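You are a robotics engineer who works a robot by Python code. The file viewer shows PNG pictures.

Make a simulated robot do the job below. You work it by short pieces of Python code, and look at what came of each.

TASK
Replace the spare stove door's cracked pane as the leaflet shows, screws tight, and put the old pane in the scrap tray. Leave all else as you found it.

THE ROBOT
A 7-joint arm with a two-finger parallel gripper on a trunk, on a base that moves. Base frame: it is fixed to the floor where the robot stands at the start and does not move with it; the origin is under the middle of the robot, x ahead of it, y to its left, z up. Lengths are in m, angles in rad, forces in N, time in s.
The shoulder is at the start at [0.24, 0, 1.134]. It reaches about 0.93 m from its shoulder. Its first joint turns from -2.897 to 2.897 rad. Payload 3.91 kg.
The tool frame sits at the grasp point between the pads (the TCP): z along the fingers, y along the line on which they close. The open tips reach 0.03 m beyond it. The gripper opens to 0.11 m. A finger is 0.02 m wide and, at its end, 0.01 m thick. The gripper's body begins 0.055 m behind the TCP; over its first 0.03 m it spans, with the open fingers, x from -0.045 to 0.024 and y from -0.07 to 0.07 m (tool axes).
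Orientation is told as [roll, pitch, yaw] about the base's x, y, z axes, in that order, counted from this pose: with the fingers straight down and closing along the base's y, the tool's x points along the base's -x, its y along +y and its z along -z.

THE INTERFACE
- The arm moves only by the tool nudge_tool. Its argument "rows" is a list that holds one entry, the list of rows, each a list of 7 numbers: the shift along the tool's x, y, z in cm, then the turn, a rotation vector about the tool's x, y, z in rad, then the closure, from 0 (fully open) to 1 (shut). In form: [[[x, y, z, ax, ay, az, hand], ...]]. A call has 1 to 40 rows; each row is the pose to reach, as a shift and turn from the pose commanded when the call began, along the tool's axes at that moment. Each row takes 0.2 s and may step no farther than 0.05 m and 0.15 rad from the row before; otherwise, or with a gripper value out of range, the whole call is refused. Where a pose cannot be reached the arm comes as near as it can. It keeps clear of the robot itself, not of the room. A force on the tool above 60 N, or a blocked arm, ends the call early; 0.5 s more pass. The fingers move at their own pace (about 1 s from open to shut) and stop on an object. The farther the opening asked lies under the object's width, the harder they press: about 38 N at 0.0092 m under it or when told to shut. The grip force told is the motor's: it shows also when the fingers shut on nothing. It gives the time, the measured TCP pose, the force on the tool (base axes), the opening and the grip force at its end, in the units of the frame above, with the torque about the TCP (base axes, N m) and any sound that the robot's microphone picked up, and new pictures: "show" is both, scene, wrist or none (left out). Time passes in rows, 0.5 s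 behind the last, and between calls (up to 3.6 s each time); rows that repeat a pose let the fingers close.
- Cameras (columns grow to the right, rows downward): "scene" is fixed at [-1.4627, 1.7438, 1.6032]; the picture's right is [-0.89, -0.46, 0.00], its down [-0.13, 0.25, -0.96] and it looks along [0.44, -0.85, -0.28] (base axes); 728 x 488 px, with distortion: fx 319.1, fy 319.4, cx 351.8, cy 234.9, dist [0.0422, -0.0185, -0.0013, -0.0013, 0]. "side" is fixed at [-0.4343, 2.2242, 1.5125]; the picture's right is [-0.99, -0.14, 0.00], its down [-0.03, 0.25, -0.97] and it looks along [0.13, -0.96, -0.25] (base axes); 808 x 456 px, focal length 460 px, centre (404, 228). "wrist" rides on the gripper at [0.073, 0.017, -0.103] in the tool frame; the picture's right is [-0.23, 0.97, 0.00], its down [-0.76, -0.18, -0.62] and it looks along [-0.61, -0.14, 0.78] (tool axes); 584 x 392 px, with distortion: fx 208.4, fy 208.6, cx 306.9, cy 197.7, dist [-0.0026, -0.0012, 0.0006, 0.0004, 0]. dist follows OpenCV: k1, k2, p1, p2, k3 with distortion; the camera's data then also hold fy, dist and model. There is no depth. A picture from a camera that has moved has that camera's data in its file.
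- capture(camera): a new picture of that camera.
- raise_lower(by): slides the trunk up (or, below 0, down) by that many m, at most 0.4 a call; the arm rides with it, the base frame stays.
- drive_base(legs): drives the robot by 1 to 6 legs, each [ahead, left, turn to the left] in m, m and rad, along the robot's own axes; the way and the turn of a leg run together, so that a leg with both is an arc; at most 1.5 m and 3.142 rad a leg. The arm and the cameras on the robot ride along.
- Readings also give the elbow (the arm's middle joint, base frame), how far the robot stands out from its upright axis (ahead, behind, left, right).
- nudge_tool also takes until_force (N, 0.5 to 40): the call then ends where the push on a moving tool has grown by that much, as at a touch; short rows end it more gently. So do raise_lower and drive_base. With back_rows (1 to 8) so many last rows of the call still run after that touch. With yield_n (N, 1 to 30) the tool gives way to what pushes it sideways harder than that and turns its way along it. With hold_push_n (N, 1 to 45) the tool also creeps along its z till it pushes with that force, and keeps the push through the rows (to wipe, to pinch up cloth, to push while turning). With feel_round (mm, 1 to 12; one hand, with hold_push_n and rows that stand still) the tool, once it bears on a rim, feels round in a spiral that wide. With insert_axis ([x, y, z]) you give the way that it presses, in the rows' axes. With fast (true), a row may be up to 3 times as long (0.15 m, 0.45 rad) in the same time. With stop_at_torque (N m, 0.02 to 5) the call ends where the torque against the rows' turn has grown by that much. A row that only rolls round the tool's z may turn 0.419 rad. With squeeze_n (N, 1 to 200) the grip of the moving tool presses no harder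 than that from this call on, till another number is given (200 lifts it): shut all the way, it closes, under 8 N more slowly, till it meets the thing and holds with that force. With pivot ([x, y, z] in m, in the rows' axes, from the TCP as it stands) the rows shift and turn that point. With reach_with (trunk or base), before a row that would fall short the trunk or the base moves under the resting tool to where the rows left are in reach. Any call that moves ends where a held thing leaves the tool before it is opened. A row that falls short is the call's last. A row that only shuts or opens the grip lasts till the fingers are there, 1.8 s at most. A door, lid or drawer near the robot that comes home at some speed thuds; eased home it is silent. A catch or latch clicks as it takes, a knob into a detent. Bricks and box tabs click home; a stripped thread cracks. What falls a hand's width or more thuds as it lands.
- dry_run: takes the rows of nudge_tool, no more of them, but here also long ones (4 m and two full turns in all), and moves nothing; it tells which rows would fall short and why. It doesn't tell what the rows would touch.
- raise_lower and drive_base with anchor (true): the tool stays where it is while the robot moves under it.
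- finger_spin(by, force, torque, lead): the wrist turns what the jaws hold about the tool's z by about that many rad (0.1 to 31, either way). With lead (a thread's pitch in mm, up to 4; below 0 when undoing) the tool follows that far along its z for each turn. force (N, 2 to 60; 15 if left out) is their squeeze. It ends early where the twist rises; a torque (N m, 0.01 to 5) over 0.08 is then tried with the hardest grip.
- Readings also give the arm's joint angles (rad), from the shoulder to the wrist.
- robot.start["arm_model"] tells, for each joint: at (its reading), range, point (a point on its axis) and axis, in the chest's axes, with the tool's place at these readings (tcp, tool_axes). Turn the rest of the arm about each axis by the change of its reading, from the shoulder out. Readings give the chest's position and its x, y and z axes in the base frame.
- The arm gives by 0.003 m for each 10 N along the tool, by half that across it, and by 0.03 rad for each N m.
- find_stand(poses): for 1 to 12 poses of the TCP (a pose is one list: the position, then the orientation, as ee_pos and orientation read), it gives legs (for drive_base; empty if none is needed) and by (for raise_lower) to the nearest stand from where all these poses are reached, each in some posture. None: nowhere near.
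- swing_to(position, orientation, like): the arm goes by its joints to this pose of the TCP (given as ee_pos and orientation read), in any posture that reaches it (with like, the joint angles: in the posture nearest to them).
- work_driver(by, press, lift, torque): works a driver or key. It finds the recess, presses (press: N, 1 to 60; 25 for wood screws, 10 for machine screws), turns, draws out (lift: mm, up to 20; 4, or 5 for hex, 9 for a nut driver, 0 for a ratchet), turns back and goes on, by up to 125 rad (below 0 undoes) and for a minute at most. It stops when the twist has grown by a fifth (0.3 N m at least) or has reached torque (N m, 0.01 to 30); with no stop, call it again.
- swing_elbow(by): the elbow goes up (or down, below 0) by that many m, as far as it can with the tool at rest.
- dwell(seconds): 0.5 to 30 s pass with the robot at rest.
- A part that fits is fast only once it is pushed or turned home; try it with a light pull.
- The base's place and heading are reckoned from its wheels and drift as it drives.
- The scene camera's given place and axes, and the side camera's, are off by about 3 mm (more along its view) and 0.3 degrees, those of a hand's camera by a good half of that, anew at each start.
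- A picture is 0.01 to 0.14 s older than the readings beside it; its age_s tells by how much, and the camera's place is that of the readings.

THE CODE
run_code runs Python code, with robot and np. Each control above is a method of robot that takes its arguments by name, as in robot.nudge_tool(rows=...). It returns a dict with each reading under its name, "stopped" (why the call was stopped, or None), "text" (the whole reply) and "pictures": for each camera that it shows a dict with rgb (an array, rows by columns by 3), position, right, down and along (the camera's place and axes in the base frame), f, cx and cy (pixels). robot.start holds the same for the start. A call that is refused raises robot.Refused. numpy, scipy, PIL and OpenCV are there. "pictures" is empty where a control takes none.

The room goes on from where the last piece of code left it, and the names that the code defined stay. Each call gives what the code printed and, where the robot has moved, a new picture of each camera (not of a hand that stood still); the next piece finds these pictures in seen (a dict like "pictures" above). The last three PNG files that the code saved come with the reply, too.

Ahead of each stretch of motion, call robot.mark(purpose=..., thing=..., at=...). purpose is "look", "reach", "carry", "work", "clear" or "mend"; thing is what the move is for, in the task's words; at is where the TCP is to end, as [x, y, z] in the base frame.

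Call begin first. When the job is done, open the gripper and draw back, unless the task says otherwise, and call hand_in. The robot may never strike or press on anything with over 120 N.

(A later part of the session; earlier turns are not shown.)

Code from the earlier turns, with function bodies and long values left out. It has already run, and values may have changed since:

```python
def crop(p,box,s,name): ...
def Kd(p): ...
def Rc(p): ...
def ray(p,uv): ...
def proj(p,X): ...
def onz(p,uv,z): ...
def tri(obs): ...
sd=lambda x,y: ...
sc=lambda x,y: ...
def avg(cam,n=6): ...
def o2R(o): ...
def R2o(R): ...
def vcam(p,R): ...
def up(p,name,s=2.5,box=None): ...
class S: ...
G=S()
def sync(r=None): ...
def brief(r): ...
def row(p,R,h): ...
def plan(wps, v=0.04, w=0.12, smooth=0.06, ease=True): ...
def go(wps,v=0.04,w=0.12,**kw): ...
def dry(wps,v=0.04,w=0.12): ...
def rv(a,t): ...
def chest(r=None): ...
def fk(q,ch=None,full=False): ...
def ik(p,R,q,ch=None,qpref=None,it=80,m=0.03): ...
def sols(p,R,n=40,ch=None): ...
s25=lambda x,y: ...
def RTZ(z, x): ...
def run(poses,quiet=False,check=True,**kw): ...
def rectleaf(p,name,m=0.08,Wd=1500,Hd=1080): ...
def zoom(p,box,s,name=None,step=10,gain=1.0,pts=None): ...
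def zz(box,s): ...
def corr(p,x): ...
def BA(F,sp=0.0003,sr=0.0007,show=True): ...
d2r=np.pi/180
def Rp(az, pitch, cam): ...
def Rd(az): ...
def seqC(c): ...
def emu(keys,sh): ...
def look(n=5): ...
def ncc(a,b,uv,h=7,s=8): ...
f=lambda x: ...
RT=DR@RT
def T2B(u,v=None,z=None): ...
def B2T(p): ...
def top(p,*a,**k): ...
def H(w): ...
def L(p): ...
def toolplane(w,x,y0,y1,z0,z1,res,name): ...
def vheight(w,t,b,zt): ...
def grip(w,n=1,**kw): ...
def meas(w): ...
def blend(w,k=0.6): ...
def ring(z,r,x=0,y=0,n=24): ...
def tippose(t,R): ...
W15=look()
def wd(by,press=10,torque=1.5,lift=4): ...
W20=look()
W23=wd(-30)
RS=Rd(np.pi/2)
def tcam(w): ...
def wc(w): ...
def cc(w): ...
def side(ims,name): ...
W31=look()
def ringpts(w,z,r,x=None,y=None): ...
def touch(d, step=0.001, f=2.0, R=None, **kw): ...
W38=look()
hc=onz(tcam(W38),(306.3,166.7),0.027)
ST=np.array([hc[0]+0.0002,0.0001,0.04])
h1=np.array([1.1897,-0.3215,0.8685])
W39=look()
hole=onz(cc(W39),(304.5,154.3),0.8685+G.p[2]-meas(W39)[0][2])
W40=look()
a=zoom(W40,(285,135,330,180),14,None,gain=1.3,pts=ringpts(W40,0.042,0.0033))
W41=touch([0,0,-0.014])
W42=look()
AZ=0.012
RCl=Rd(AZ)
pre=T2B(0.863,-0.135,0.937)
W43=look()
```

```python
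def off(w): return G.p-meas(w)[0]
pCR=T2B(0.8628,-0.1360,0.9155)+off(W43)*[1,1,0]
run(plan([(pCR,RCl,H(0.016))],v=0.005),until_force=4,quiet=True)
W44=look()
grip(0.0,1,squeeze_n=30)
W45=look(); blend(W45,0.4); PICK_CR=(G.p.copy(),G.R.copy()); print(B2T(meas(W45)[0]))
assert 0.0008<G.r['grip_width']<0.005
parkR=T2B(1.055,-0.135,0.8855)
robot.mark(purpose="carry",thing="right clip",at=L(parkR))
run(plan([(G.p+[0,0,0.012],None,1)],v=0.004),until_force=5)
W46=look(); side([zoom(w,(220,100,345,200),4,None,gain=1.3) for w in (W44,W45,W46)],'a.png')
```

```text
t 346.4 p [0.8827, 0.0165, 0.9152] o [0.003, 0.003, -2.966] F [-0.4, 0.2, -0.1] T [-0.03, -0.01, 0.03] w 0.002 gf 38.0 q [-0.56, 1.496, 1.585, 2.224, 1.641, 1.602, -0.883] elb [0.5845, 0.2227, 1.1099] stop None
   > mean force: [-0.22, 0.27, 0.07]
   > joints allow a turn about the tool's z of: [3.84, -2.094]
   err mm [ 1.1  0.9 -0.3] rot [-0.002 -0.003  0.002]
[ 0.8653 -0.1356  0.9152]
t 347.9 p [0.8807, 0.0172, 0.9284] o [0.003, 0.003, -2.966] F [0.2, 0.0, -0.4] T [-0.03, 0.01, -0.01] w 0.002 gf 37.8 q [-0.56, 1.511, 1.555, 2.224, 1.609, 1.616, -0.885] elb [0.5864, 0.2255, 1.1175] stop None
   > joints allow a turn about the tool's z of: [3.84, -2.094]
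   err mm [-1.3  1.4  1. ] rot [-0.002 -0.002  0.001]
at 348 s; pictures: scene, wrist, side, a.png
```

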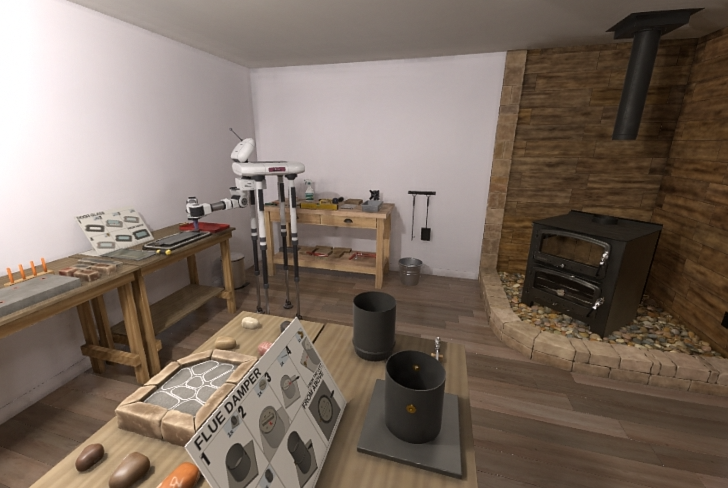

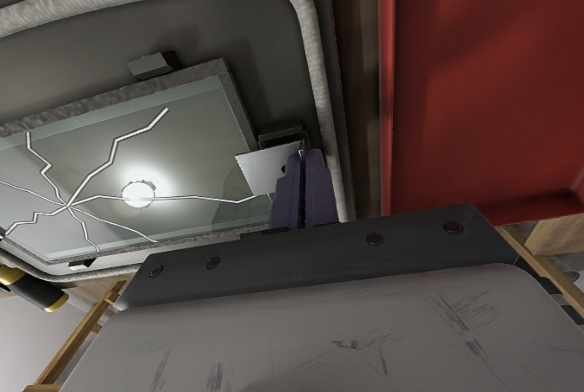

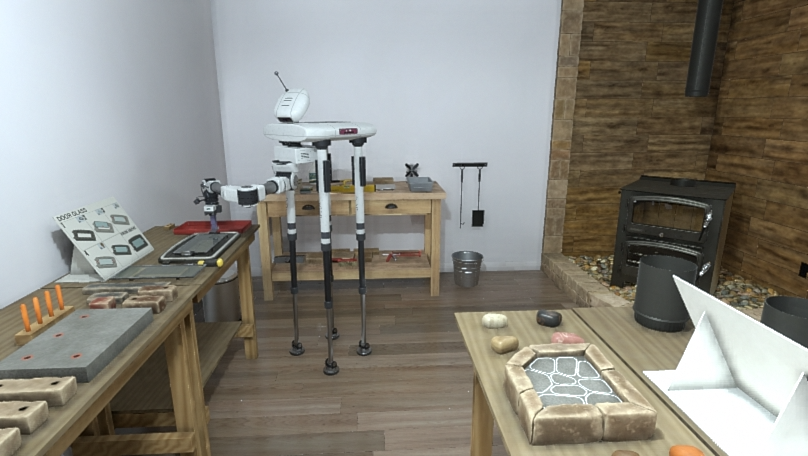

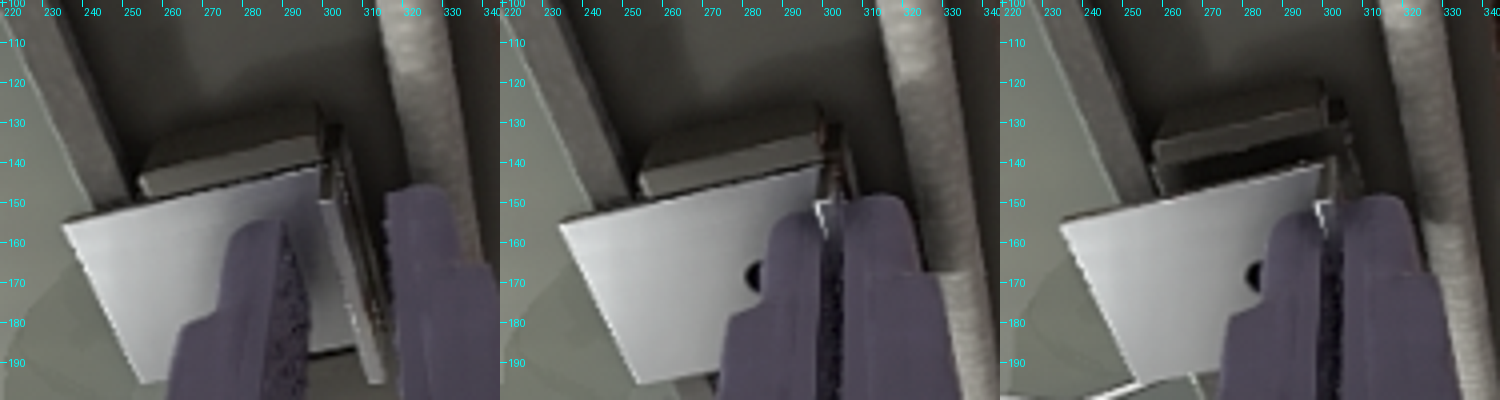

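```python
go([(G.p+[0,0,0.012],None,1),(parkR+[0,0,0.045],RCl,1),(parkR+[0,0,0.006],RCl,1)],quiet=True)
blend(look())
W47=touch([0,0,-0.011],step=0.0015)
assert G.r['stopped']
PARK_CR=(G.p.copy(),G.R.copy())
robot.mark(purpose="clear",thing="right clip",at=L(G.p+[0,0,0.03]))
grip(0.018,1,quiet=True)
W48=look()
pre=T2B(0.858,0.257,0.937)
robot.mark(purpose="reach",thing="left clip",at=L(pre-[0,0,0.021]))
go([(G.p+[0,0,0.05],None,None),(pre+[0.02,-0.03,0.018],RCl,None),(pre,RCl,None)])
W49=look(); blend(W49); up(W48,'a.png',1.5)
side([top(wc(W49),z,0.82,0.90,0.20,0.28,0.0001,None,0.01) for z in (0.8815,0.897)],'b.png')
```

```text
t 351.5 p [1.0707, 0.0478, 0.8852] o [0.003, 0.001, -2.965] F [-0.1, 0.1, 0.3] T [0.04, 0.0, -0.01] w 0.002 gf 38.4 q [-0.129, 1.473, 1.587, 1.513, 1.665, 1.55, -0.607] elb [0.7294, 0.1686, 1.1007] stop stopped in row 5: the force on the tool changed by as much as was asked; the commanded pose now lies on the row's line, as far along as the tool got
   > joints allow a turn about the tool's z of: [3.491, -2.443]
   > stopped in row 5: the force on the tool changed by as much as was asked; the commanded pose now lies on the row's line, as far along as the tool got
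   err mm [0. 0. 0.] rot [0. 0. 0.]
   at [ 1.056  -0.1343  0.8855]
t 355.6 p [0.8114, 0.4024, 0.9376] o [0.005, 0.001, -2.965] F [0.6, 0.0, 0.4] T [0.0, 0.02, 0.02] w 0.0179 gf 0.0 q [-0.81, 1.543, 1.515, 1.358, 1.607, 1.62, 0.232] elb [0.4958, 0.2279, 1.1285] stop None
   > joints allow a turn about the tool's z of: [2.618, -3.142]
   err mm [-1.   0.   0.6] rot [-0.005 -0.002  0.003]
at 356 s; pictures: scene, wrist, side, a.png, b.png
```

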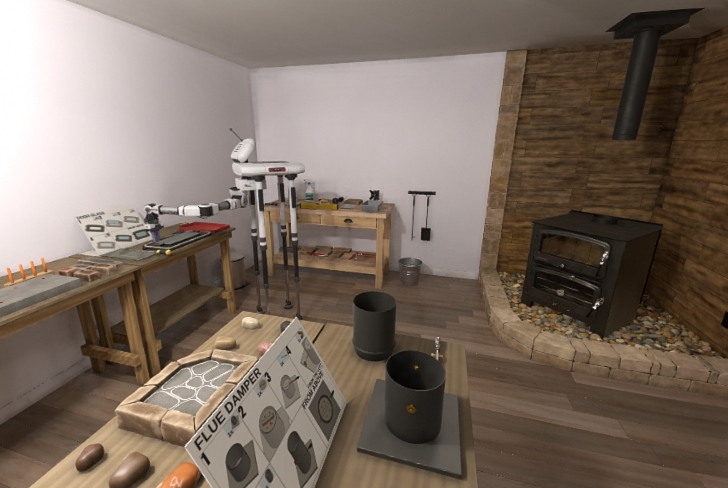

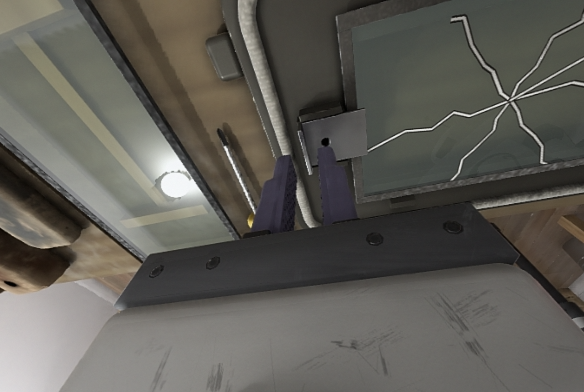

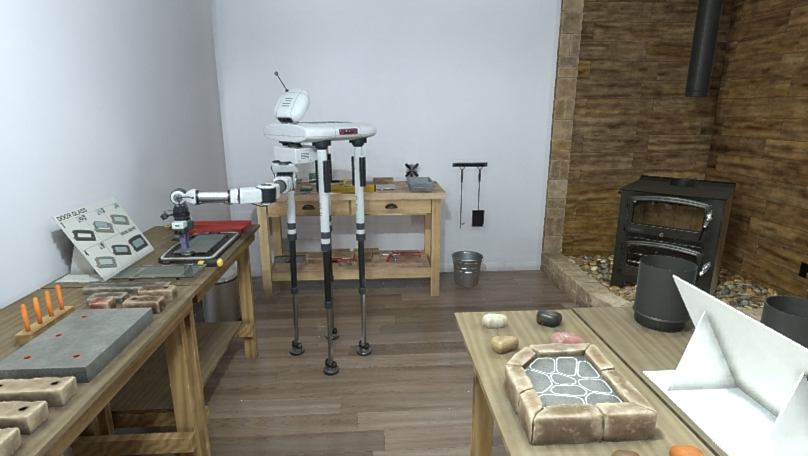

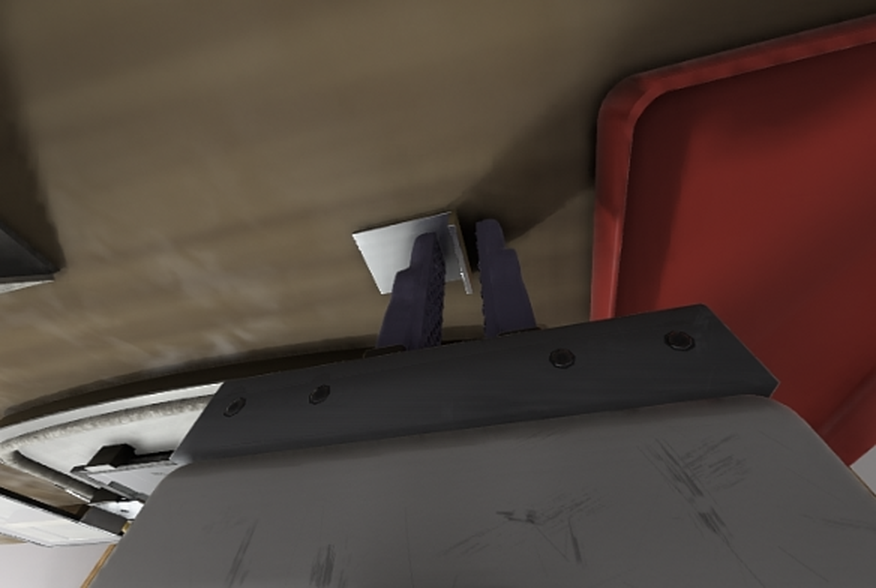

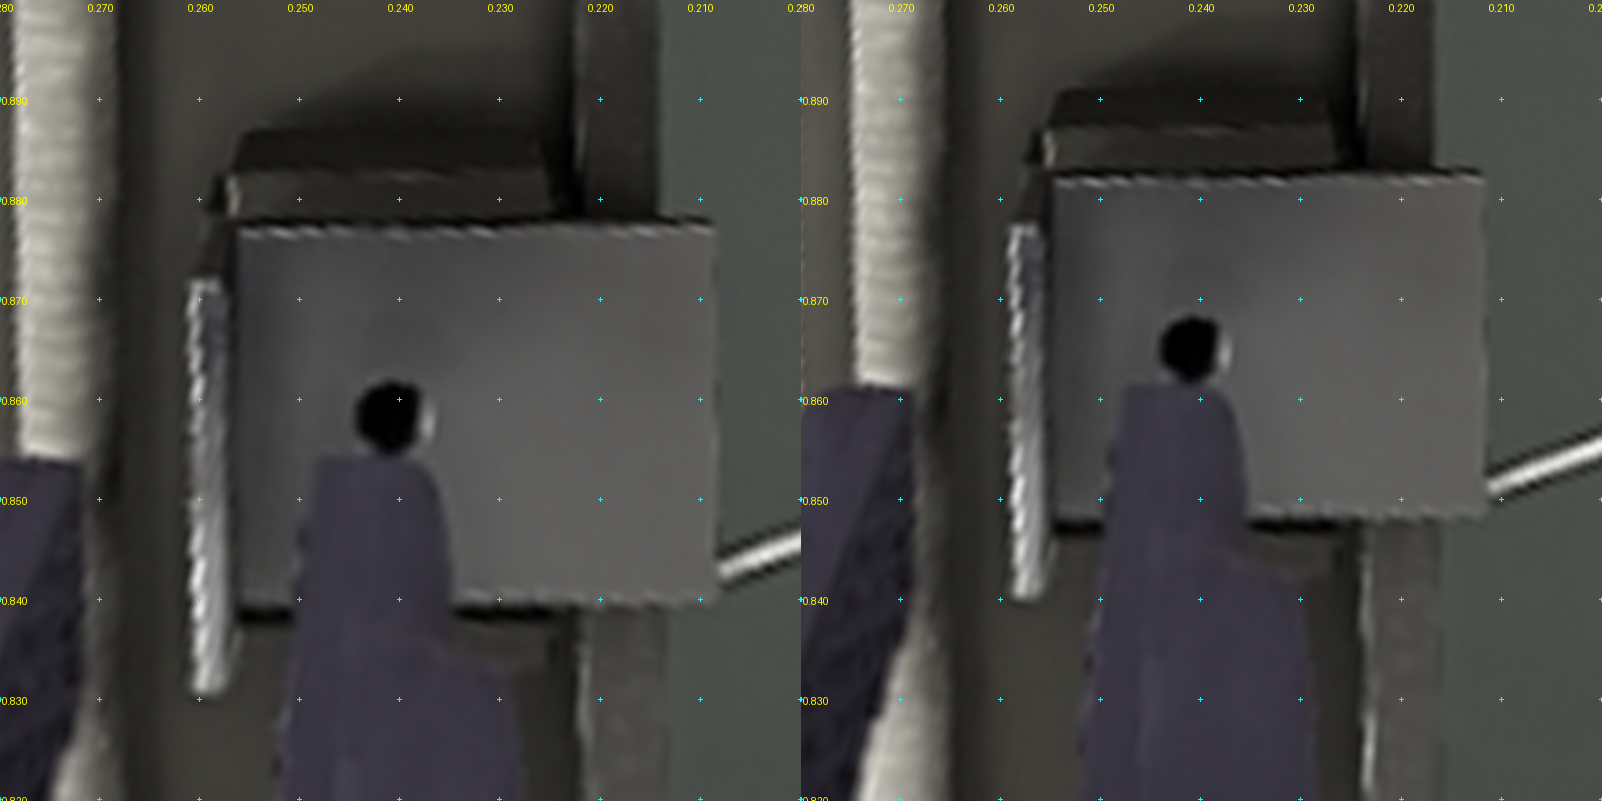

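```python
pCL=T2B(0.8586,0.2574,0.9155)+off(W49)*[1,1,0]
run(plan([(pCL,RCl,H(0.016))],v=0.005),until_force=4,quiet=True)
W50=look()
grip(0.0,1,squeeze_n=200)
W51=look(); blend(W51,0.4); PICK_CL=(G.p.copy(),G.R.copy()); print(B2T(meas(W51)[0]))
assert 0.0008<G.r['grip_width']<0.005
parkL=T2B(1.055,-0.018,0.8855)
robot.mark(purpose="carry",thing="left clip",at=L(parkL))
run(plan([(G.p+[0,0,0.012],None,1)],v=0.004),until_force=5,quiet=True)
assert not G.r['stopped']
W52=look()
go([(G.p+[0,0,0.014],None,1),(T2B(0.97,0.01,0.94),RCl,1),(parkL+[0,0,0.04],RCl,1),(parkL+[0,0,0.005],RCl,1)],quiet=True)
blend(look())
W53=touch([0,0,-0.010],step=0.0015)
assert G.r['stopped']
PARK_CL=(G.p.copy(),G.R.copy())
robot.mark(purpose="clear",thing="left clip",at=L(G.p+[0,0,0.03]))
grip(0.018,1,quiet=True)
W54=look()
side([zoom(w,(265,100,390,200),4,None,gain=1.5) for w in (W50,W51,W52)],'a.png')
```

```text
t 358.0 p [0.8126, 0.4027, 0.9148] o [-0.004, -0.004, -2.974] F [0.4, 0.4, 0.7] T [0.0, 0.0, 0.01] w 0.0017 gf 37.8 q [-0.805, 1.517, 1.545, 1.351, 1.637, 1.587, 0.241] elb [0.4986, 0.2232, 1.1184] stop None
   > mean force: [-0.07, -0.3, 0.45]
   > joints allow a turn about the tool's z of: [2.618, -3.316]
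   err mm [-0.8 -0.2 -0.7] rot [ 0.003  0.005 -0.006]
[0.8583 0.2578 0.9154]
t 363.8 p [1.0528, 0.1628, 0.8852] o [-0.001, -0.002, -2.965] F [-0.9, 0.2, 1.3] T [-0.04, -0.01, 0.02] w 0.0017 gf 38.5 q [-0.248, 1.484, 1.587, 1.37, 1.655, 1.539, -0.347] elb [0.6921, 0.1905, 1.103] stop stopped in row 5: the force on the tool changed by as much as was asked; the commanded pose now lies on the row's line, as far along as the tool got
   > joints allow a turn about the tool's z of: [3.316, -2.618]
   > stopped in row 5: the force on the tool changed by as much as was asked; the commanded pose now lies on the row's line, as far along as the tool got
   err mm [0. 0. 0.] rot [0. 0. 0.]
   at [ 1.0563 -0.0183  0.8856]
at 365 s; pictures: scene, wrist, side, a.png
```

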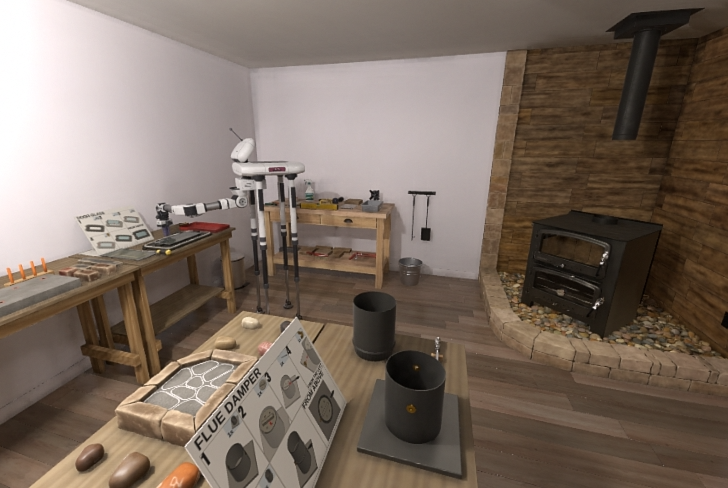

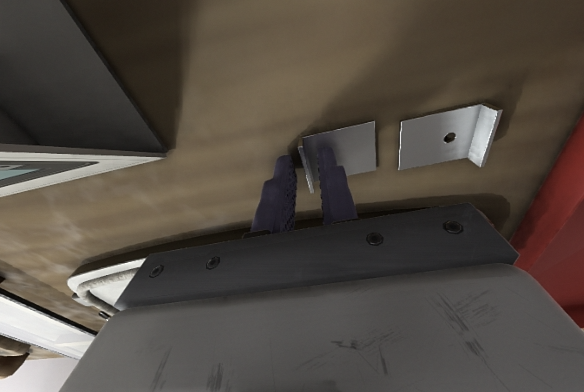

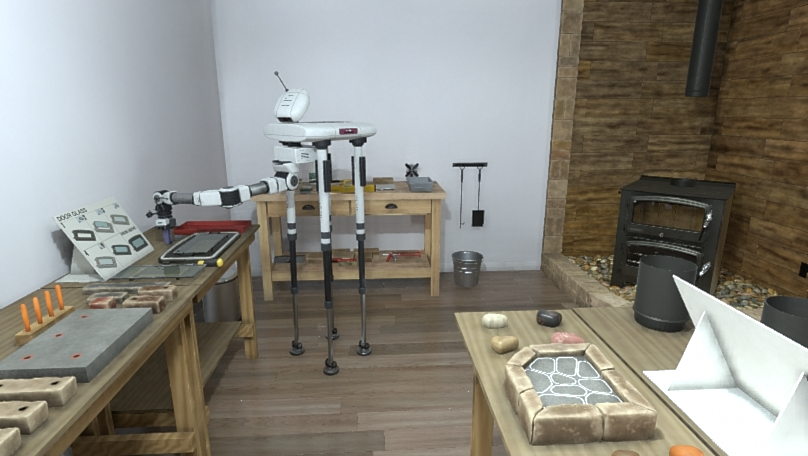

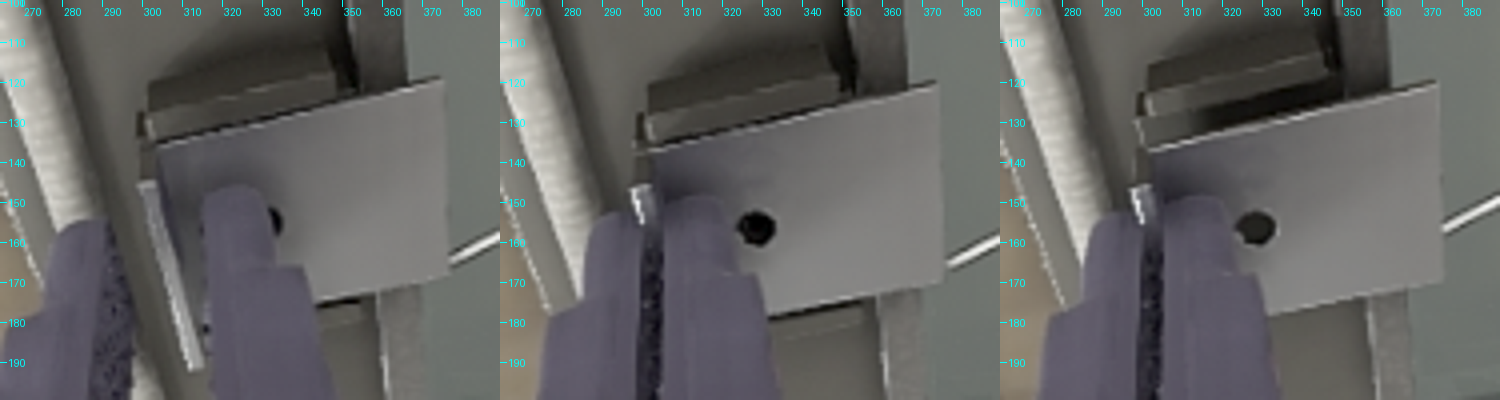

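```python
side([top(wc(w),z,0.70,1.14,-0.42,-0.16,0.0005,None,0.02) for w,z in ((W20,0.878),(W23,0.878),(W31,0.878))],'a.png')
side([top(wc(w),z,0.70,1.0,-0.2,0.3,0.0006,None,0.02) for w,z in ((W20,0.8775),(W15,0.8775))],'b.png')
def padpose(c,az,th,cam,w,s=0.0):
    # pose whose lower pad touches table-frame point c, s behind the fingertip
    R=Rp(az,th*d2r,cam); sg=-1 if R[2,1]>0 else 1
    return (T2B(*c)-R@np.array([0,sg*w/2,0.03-s]),R,H(w))
def drylong(keys):
    try: print(robot.dry_run(rows=[[row(*k) for k in keys]])['text'])
    except robot.Refused as e: print('REF',e)
for cam in ('left','right'):
    keys=[(G.p+[0,0,0.06],G.R,0.5),padpose((0.775,0.06,0.92),AZ,55,cam,0.07),padpose((0.78,0.06,0.87),AZ,55,cam,0.07),padpose((0.79,0.06,0.892),AZ,22,cam,0.07),padpose((0.79,0.06,0.892),AZ,22,cam,0.07,0.022),
      padpose((0.80,0.06,1.0),AZ,28,cam,0.0,0.022),padpose((0.87,-0.10,1.0),-0.8,30,cam,0.0,0.022),padpose((0.92,-0.25,0.99),-np.pi/2,32,cam,0.0,0.022),padpose((0.92,-0.25,0.93),-np.pi/2,32,cam,0.0,0.022),padpose((0.92,-0.235,0.857),-np.pi/2,60,cam,0.09,0.0),padpose((0.92,-0.2,0.95),-np.pi/2,60,cam,0.09,0.0),
      (T2B(0.89,0.1,1.0),Rd(0 if cam=='left' else -np.pi/2),0.3),padpose((0.89,0.36,0.92),np.pi/2,30,'right',0.09),padpose((0.89,0.38,0.86),np.pi/2,30,'right',0.09),padpose((0.89,0.36,1.0),np.pi/2,30,'right',0.0),padpose((0.80,0.06,1.0),AZ,30,'right',0.0),padpose((0.79,0.06,0.892),AZ,22,'right',0.07),padpose((0.78,0.06,0.87),AZ,55,'right',0.07)]
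    print(cam); drylong(keys)
```

```text
left
every row is in reach
right
would fall short: row 8, 10, 11, 12 (row 8: joint 4 at its end (1 is at the shoulder); short by 0.131 m and 4.608 rad; another posture of the arm reaches the last pose; with reach_with the robot looks for a place from which the rows are in reach)
at 365 s; pictures: scene, wrist, side, a.png, b.png
```

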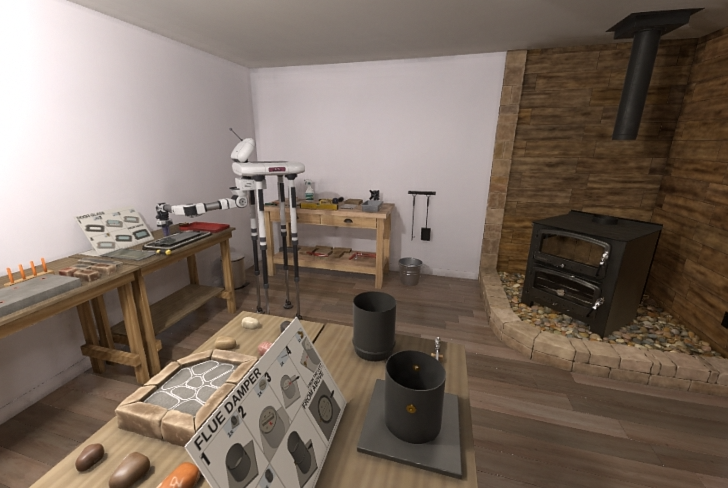

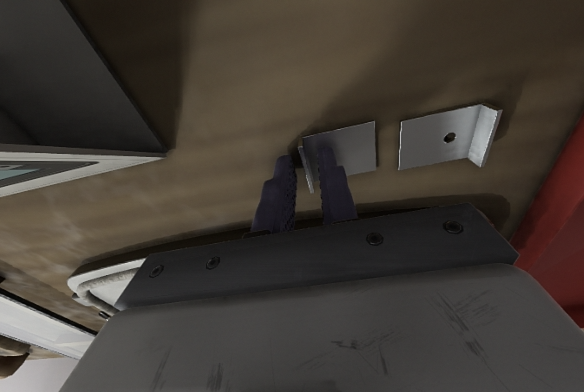

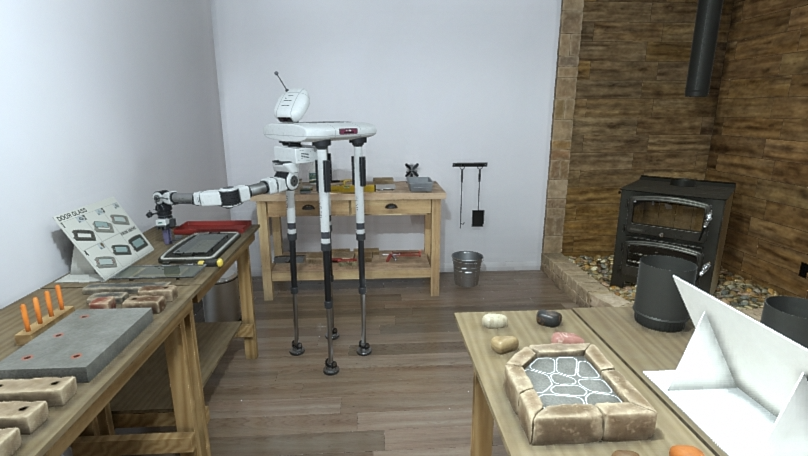

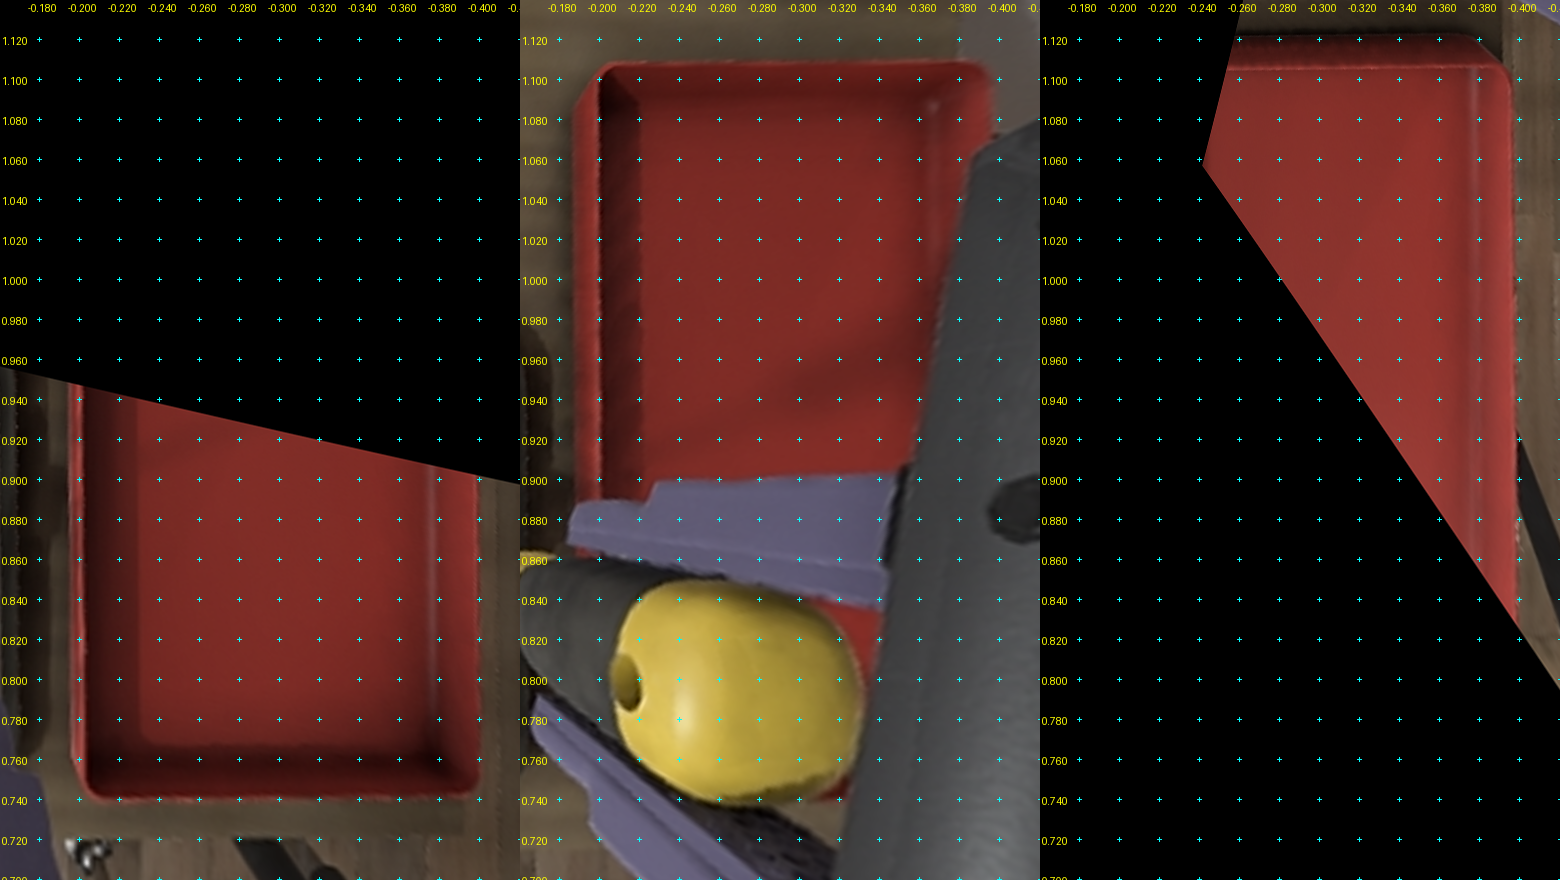

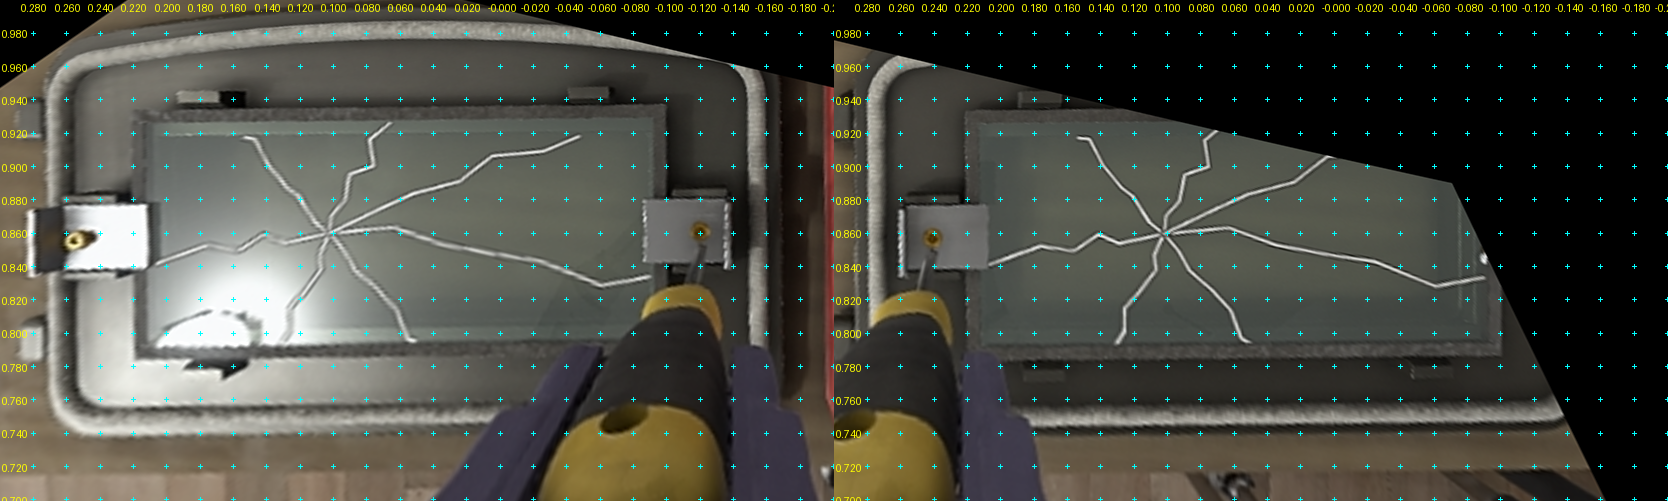

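```python
VC=0.061
k=padpose((0.778,VC,0.876),AZ,55,'left',0.07)
robot.mark(purpose="reach",thing="cracked pane",at=L(k[0]))
go([(G.p+[0,0,0.04],None,None),padpose((0.78,VC,0.92),AZ,55,'left',0.07),k],w=0.14)
W55=look(); blend(W55); up(W55,'a.png')
def padA(w=None,s=0.0):
    p,R=meas(w) if w is not None else (G.p,G.R); sg=-1 if R[2,1]>0 else 1
    wd_=(w['r'] if w is not None else G.r)['grip_width']
    return B2T(p+R@np.array([0,sg*wd_/2,0.03-s]))
print(padA(W55))
ed=np.array([T2B(0.7855+AZ*(VC-v),v,z) for v in np.arange(0.0,0.16,0.02) for z in (0.8775,0.873)])
zoom(W55,(170,60,330,230),7,'b.png',gain=1.6,pts=proj(wc(W55),ed))
```

```text
t 368.7 p [0.7769, 0.2001, 0.9212] o [0.616, 0.002, -1.4] F [0.2, 0.0, 0.5] T [-0.01, 0.02, 0.0] w 0.0688 gf 0.1 q [-1.424, 1.155, 1.559, 2.353, 1.922, 1.257, -1.667] elb [0.3163, 0.1216, 0.9935] stop None
   > joints allow a turn about the tool's z of: [4.887, -1.745]
   err mm [0.7 2.1 0.6] rot [ 0.003 -0.005 -0.003]
[0.7796 0.062  0.8774]
at 369 s; pictures: scene, wrist, side, a.png, b.png
```

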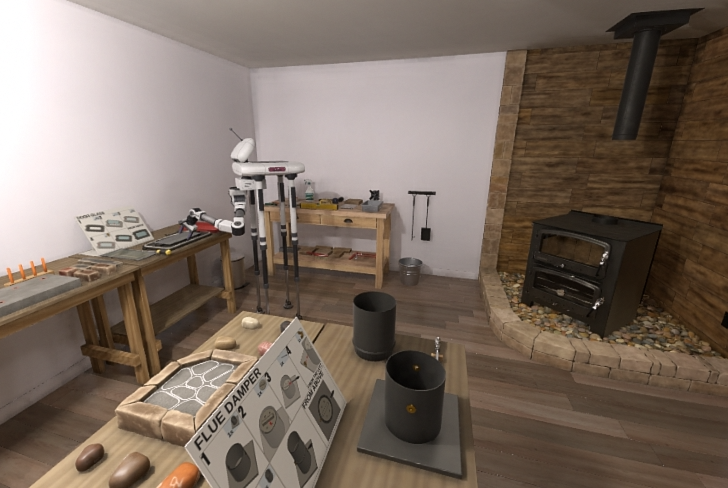

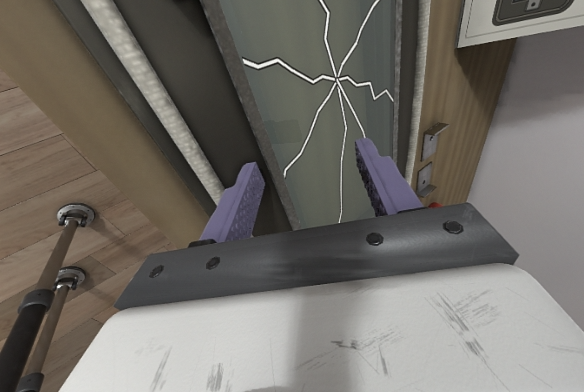

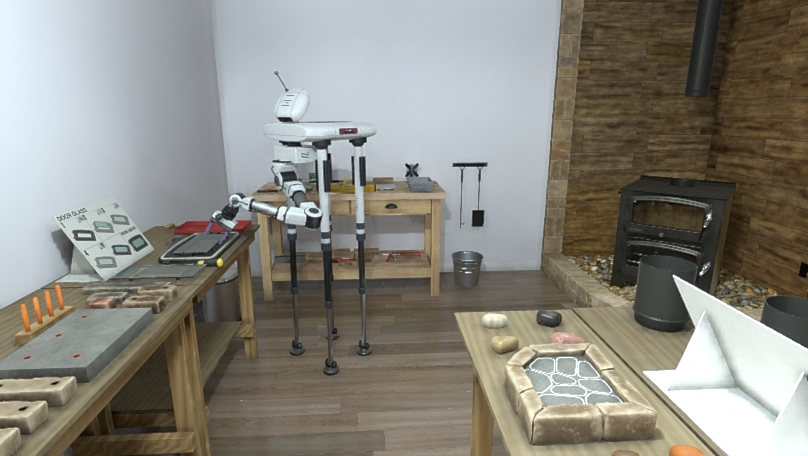

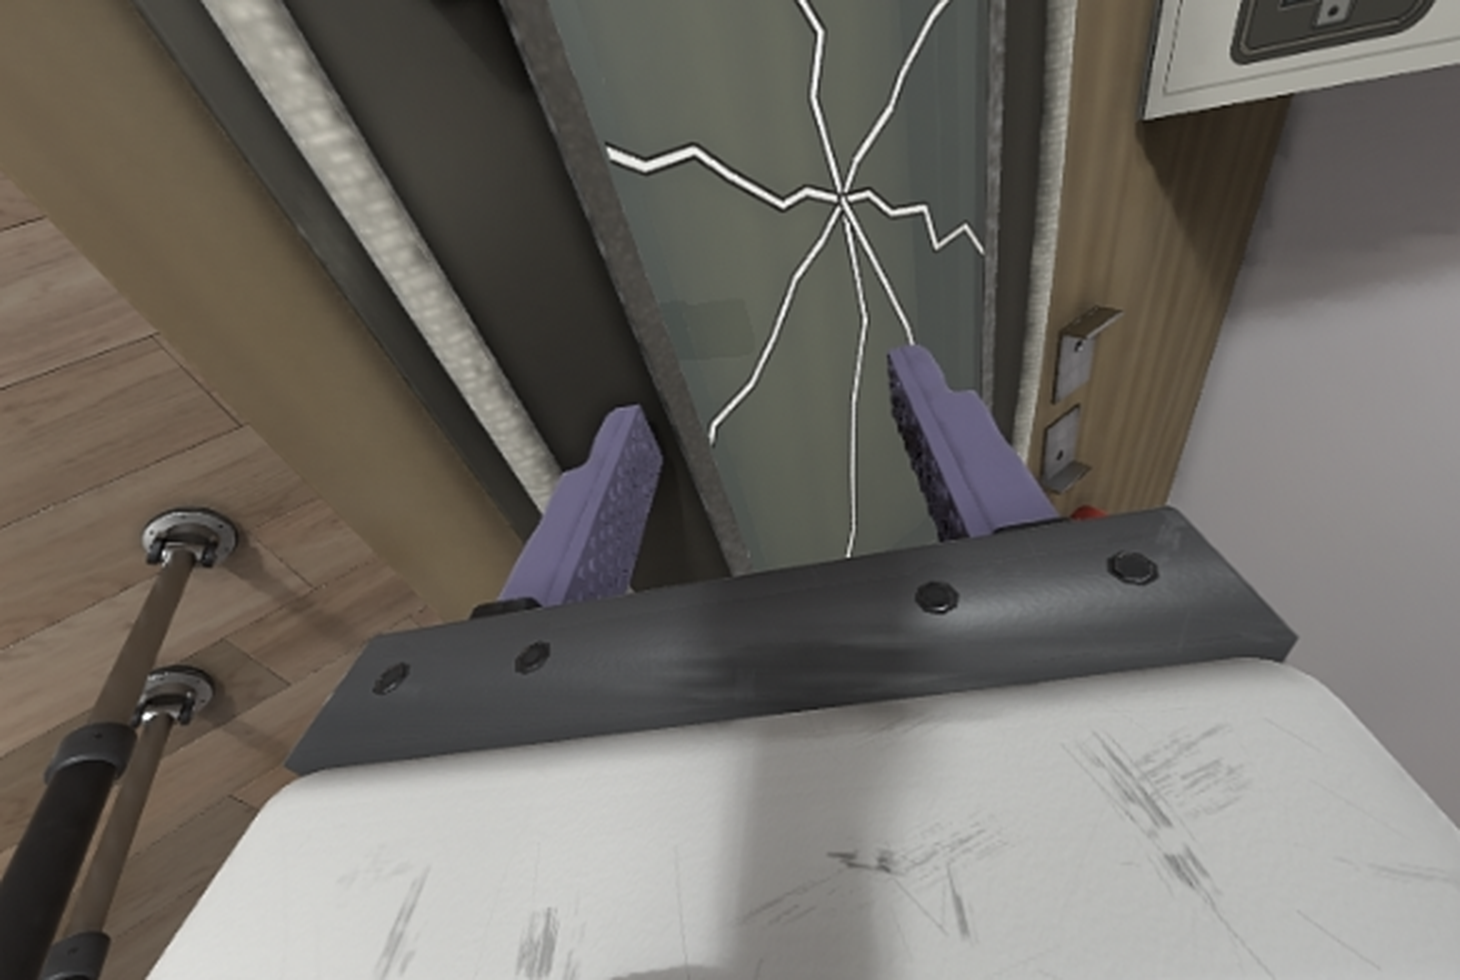

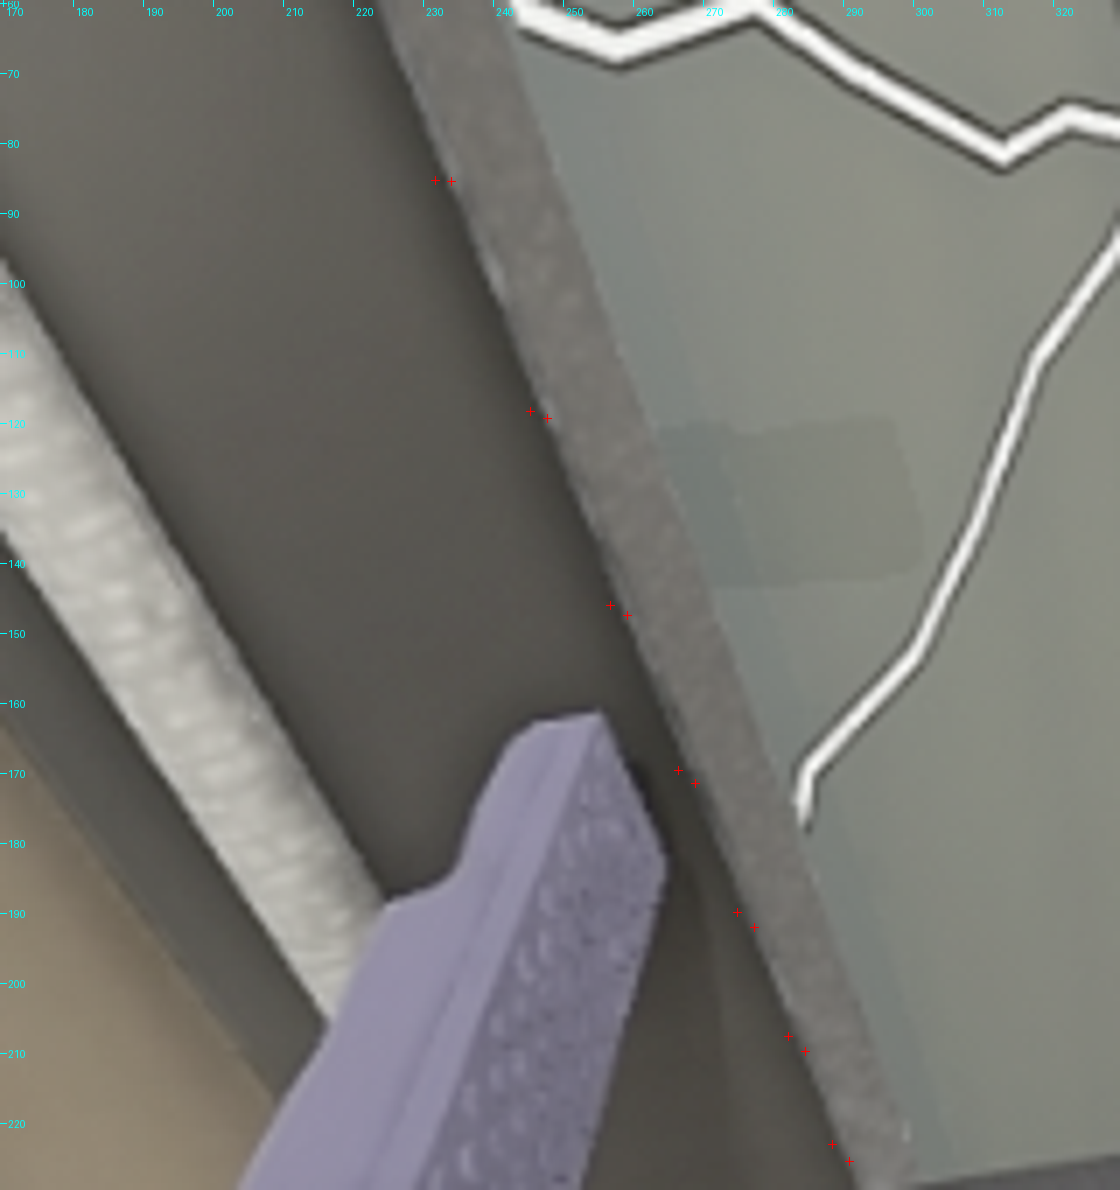

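```python
W56=touch([0,0,-0.011],step=0.001,f=2.0); print(padA(W56))
U=RT@np.array([np.cos(AZ),np.sin(AZ),0])
zoom(W56,(215,130,300,215),9,'a.png',gain=1.6)
```

```text
t 370.7 p [0.7756, 0.199, 0.9155] o [0.613, 0.001, -1.401] F [0.1, 0.1, -0.2] T [-0.03, 0.01, 0.0] w 0.0688 gf 0.1 q [-1.429, 1.15, 1.571, 2.351, 1.932, 1.251, -1.662] elb [0.3175, 0.1184, 0.9918] stop stopped in row 8: the force on the tool changed by as much as was asked; the commanded pose now lies on the row's line, as far along as the tool got
   > joints allow a turn about the tool's z of: [5.061, -1.745]
   > stopped in row 8: the force on the tool changed by as much as was asked; the commanded pose now lies on the row's line, as far along as the tool got
   err mm [0. 0. 0.] rot [0. 0. 0.]
   at [0.7891 0.0624 0.9155]
[0.7783 0.0623 0.8712]
at 371 s; pictures: scene, wrist, side, a.png
```

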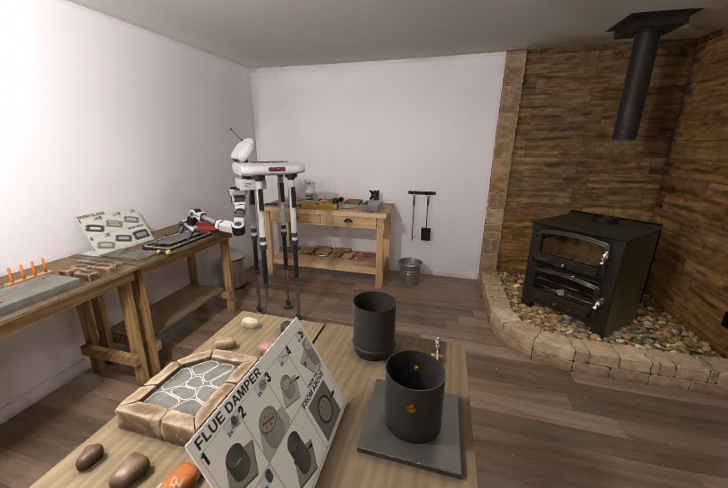

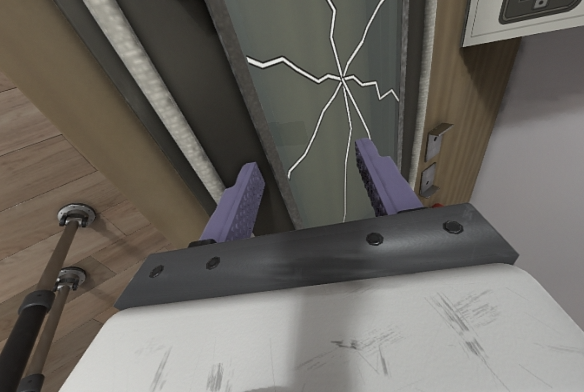

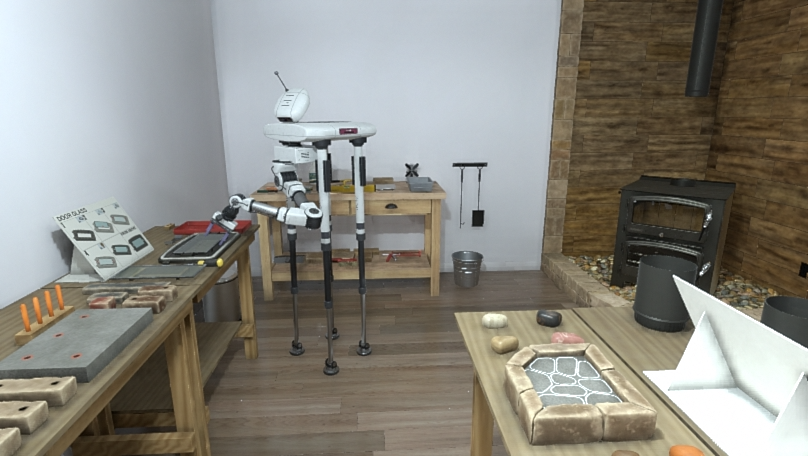

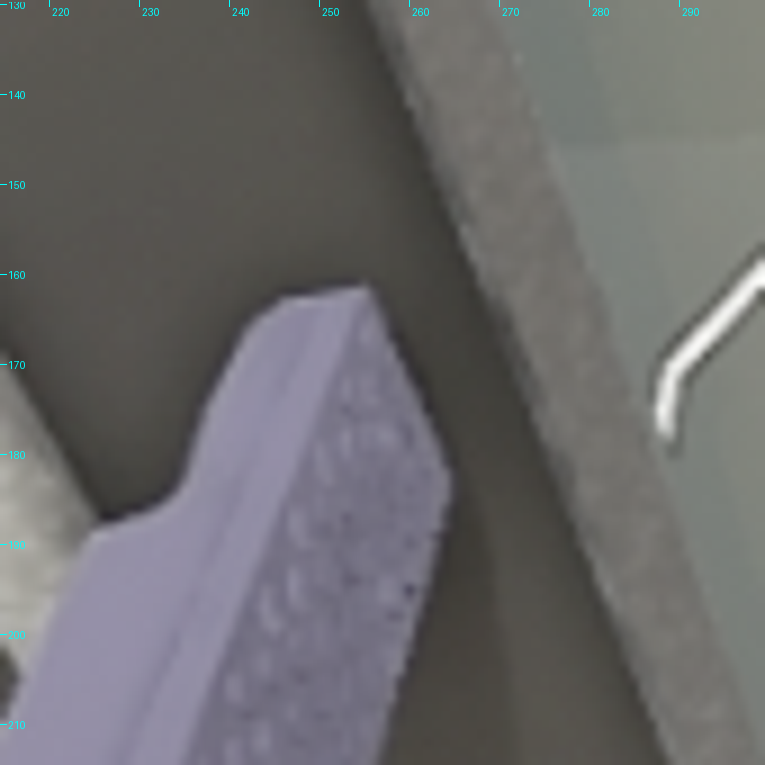

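```python
robot.mark(purpose="work",thing="hook up the cracked pane's edge",at=L(padpose((0.793,VC,0.892),AZ,22,'left',0.069)[0]))
W57=touch(U*0.018,step=0.001,f=6.0); print(padA(W57))
zoom(W57,(215,130,300,215),9,'a.png',gain=1.6); up(W57,'b.png',2)
print(B2T(onz(wc(W55),s25(841,197),0.8778)))
```

```text
t 373.9 p [0.785, 0.2005, 0.9169] o [0.602, -0.002, -1.4] F [-2.5, -0.4, -0.4] T [0.0, 0.11, 0.0] w 0.0694 gf 0.7 q [-1.388, 1.157, 1.562, 2.33, 1.939, 1.26, -1.684] elb [0.3254, 0.1283, 0.9945] stop stopped in row 14: the force on the tool changed by as much as was asked; the commanded pose now lies on the row's line, as far along as the tool got
   > joints allow a turn about the tool's z of: [5.061, -1.745]
   > stopped in row 14: the force on the tool changed by as much as was asked; the commanded pose now lies on the row's line, as far along as the tool got
   err mm [0. 0. 0.] rot [0. 0. 0.]
   at [0.7992 0.0619 0.9166]
[0.7876 0.0617 0.8723]
[0.861  0.103  0.8778]
at 374 s; pictures: scene, wrist, side, a.png, b.png
```

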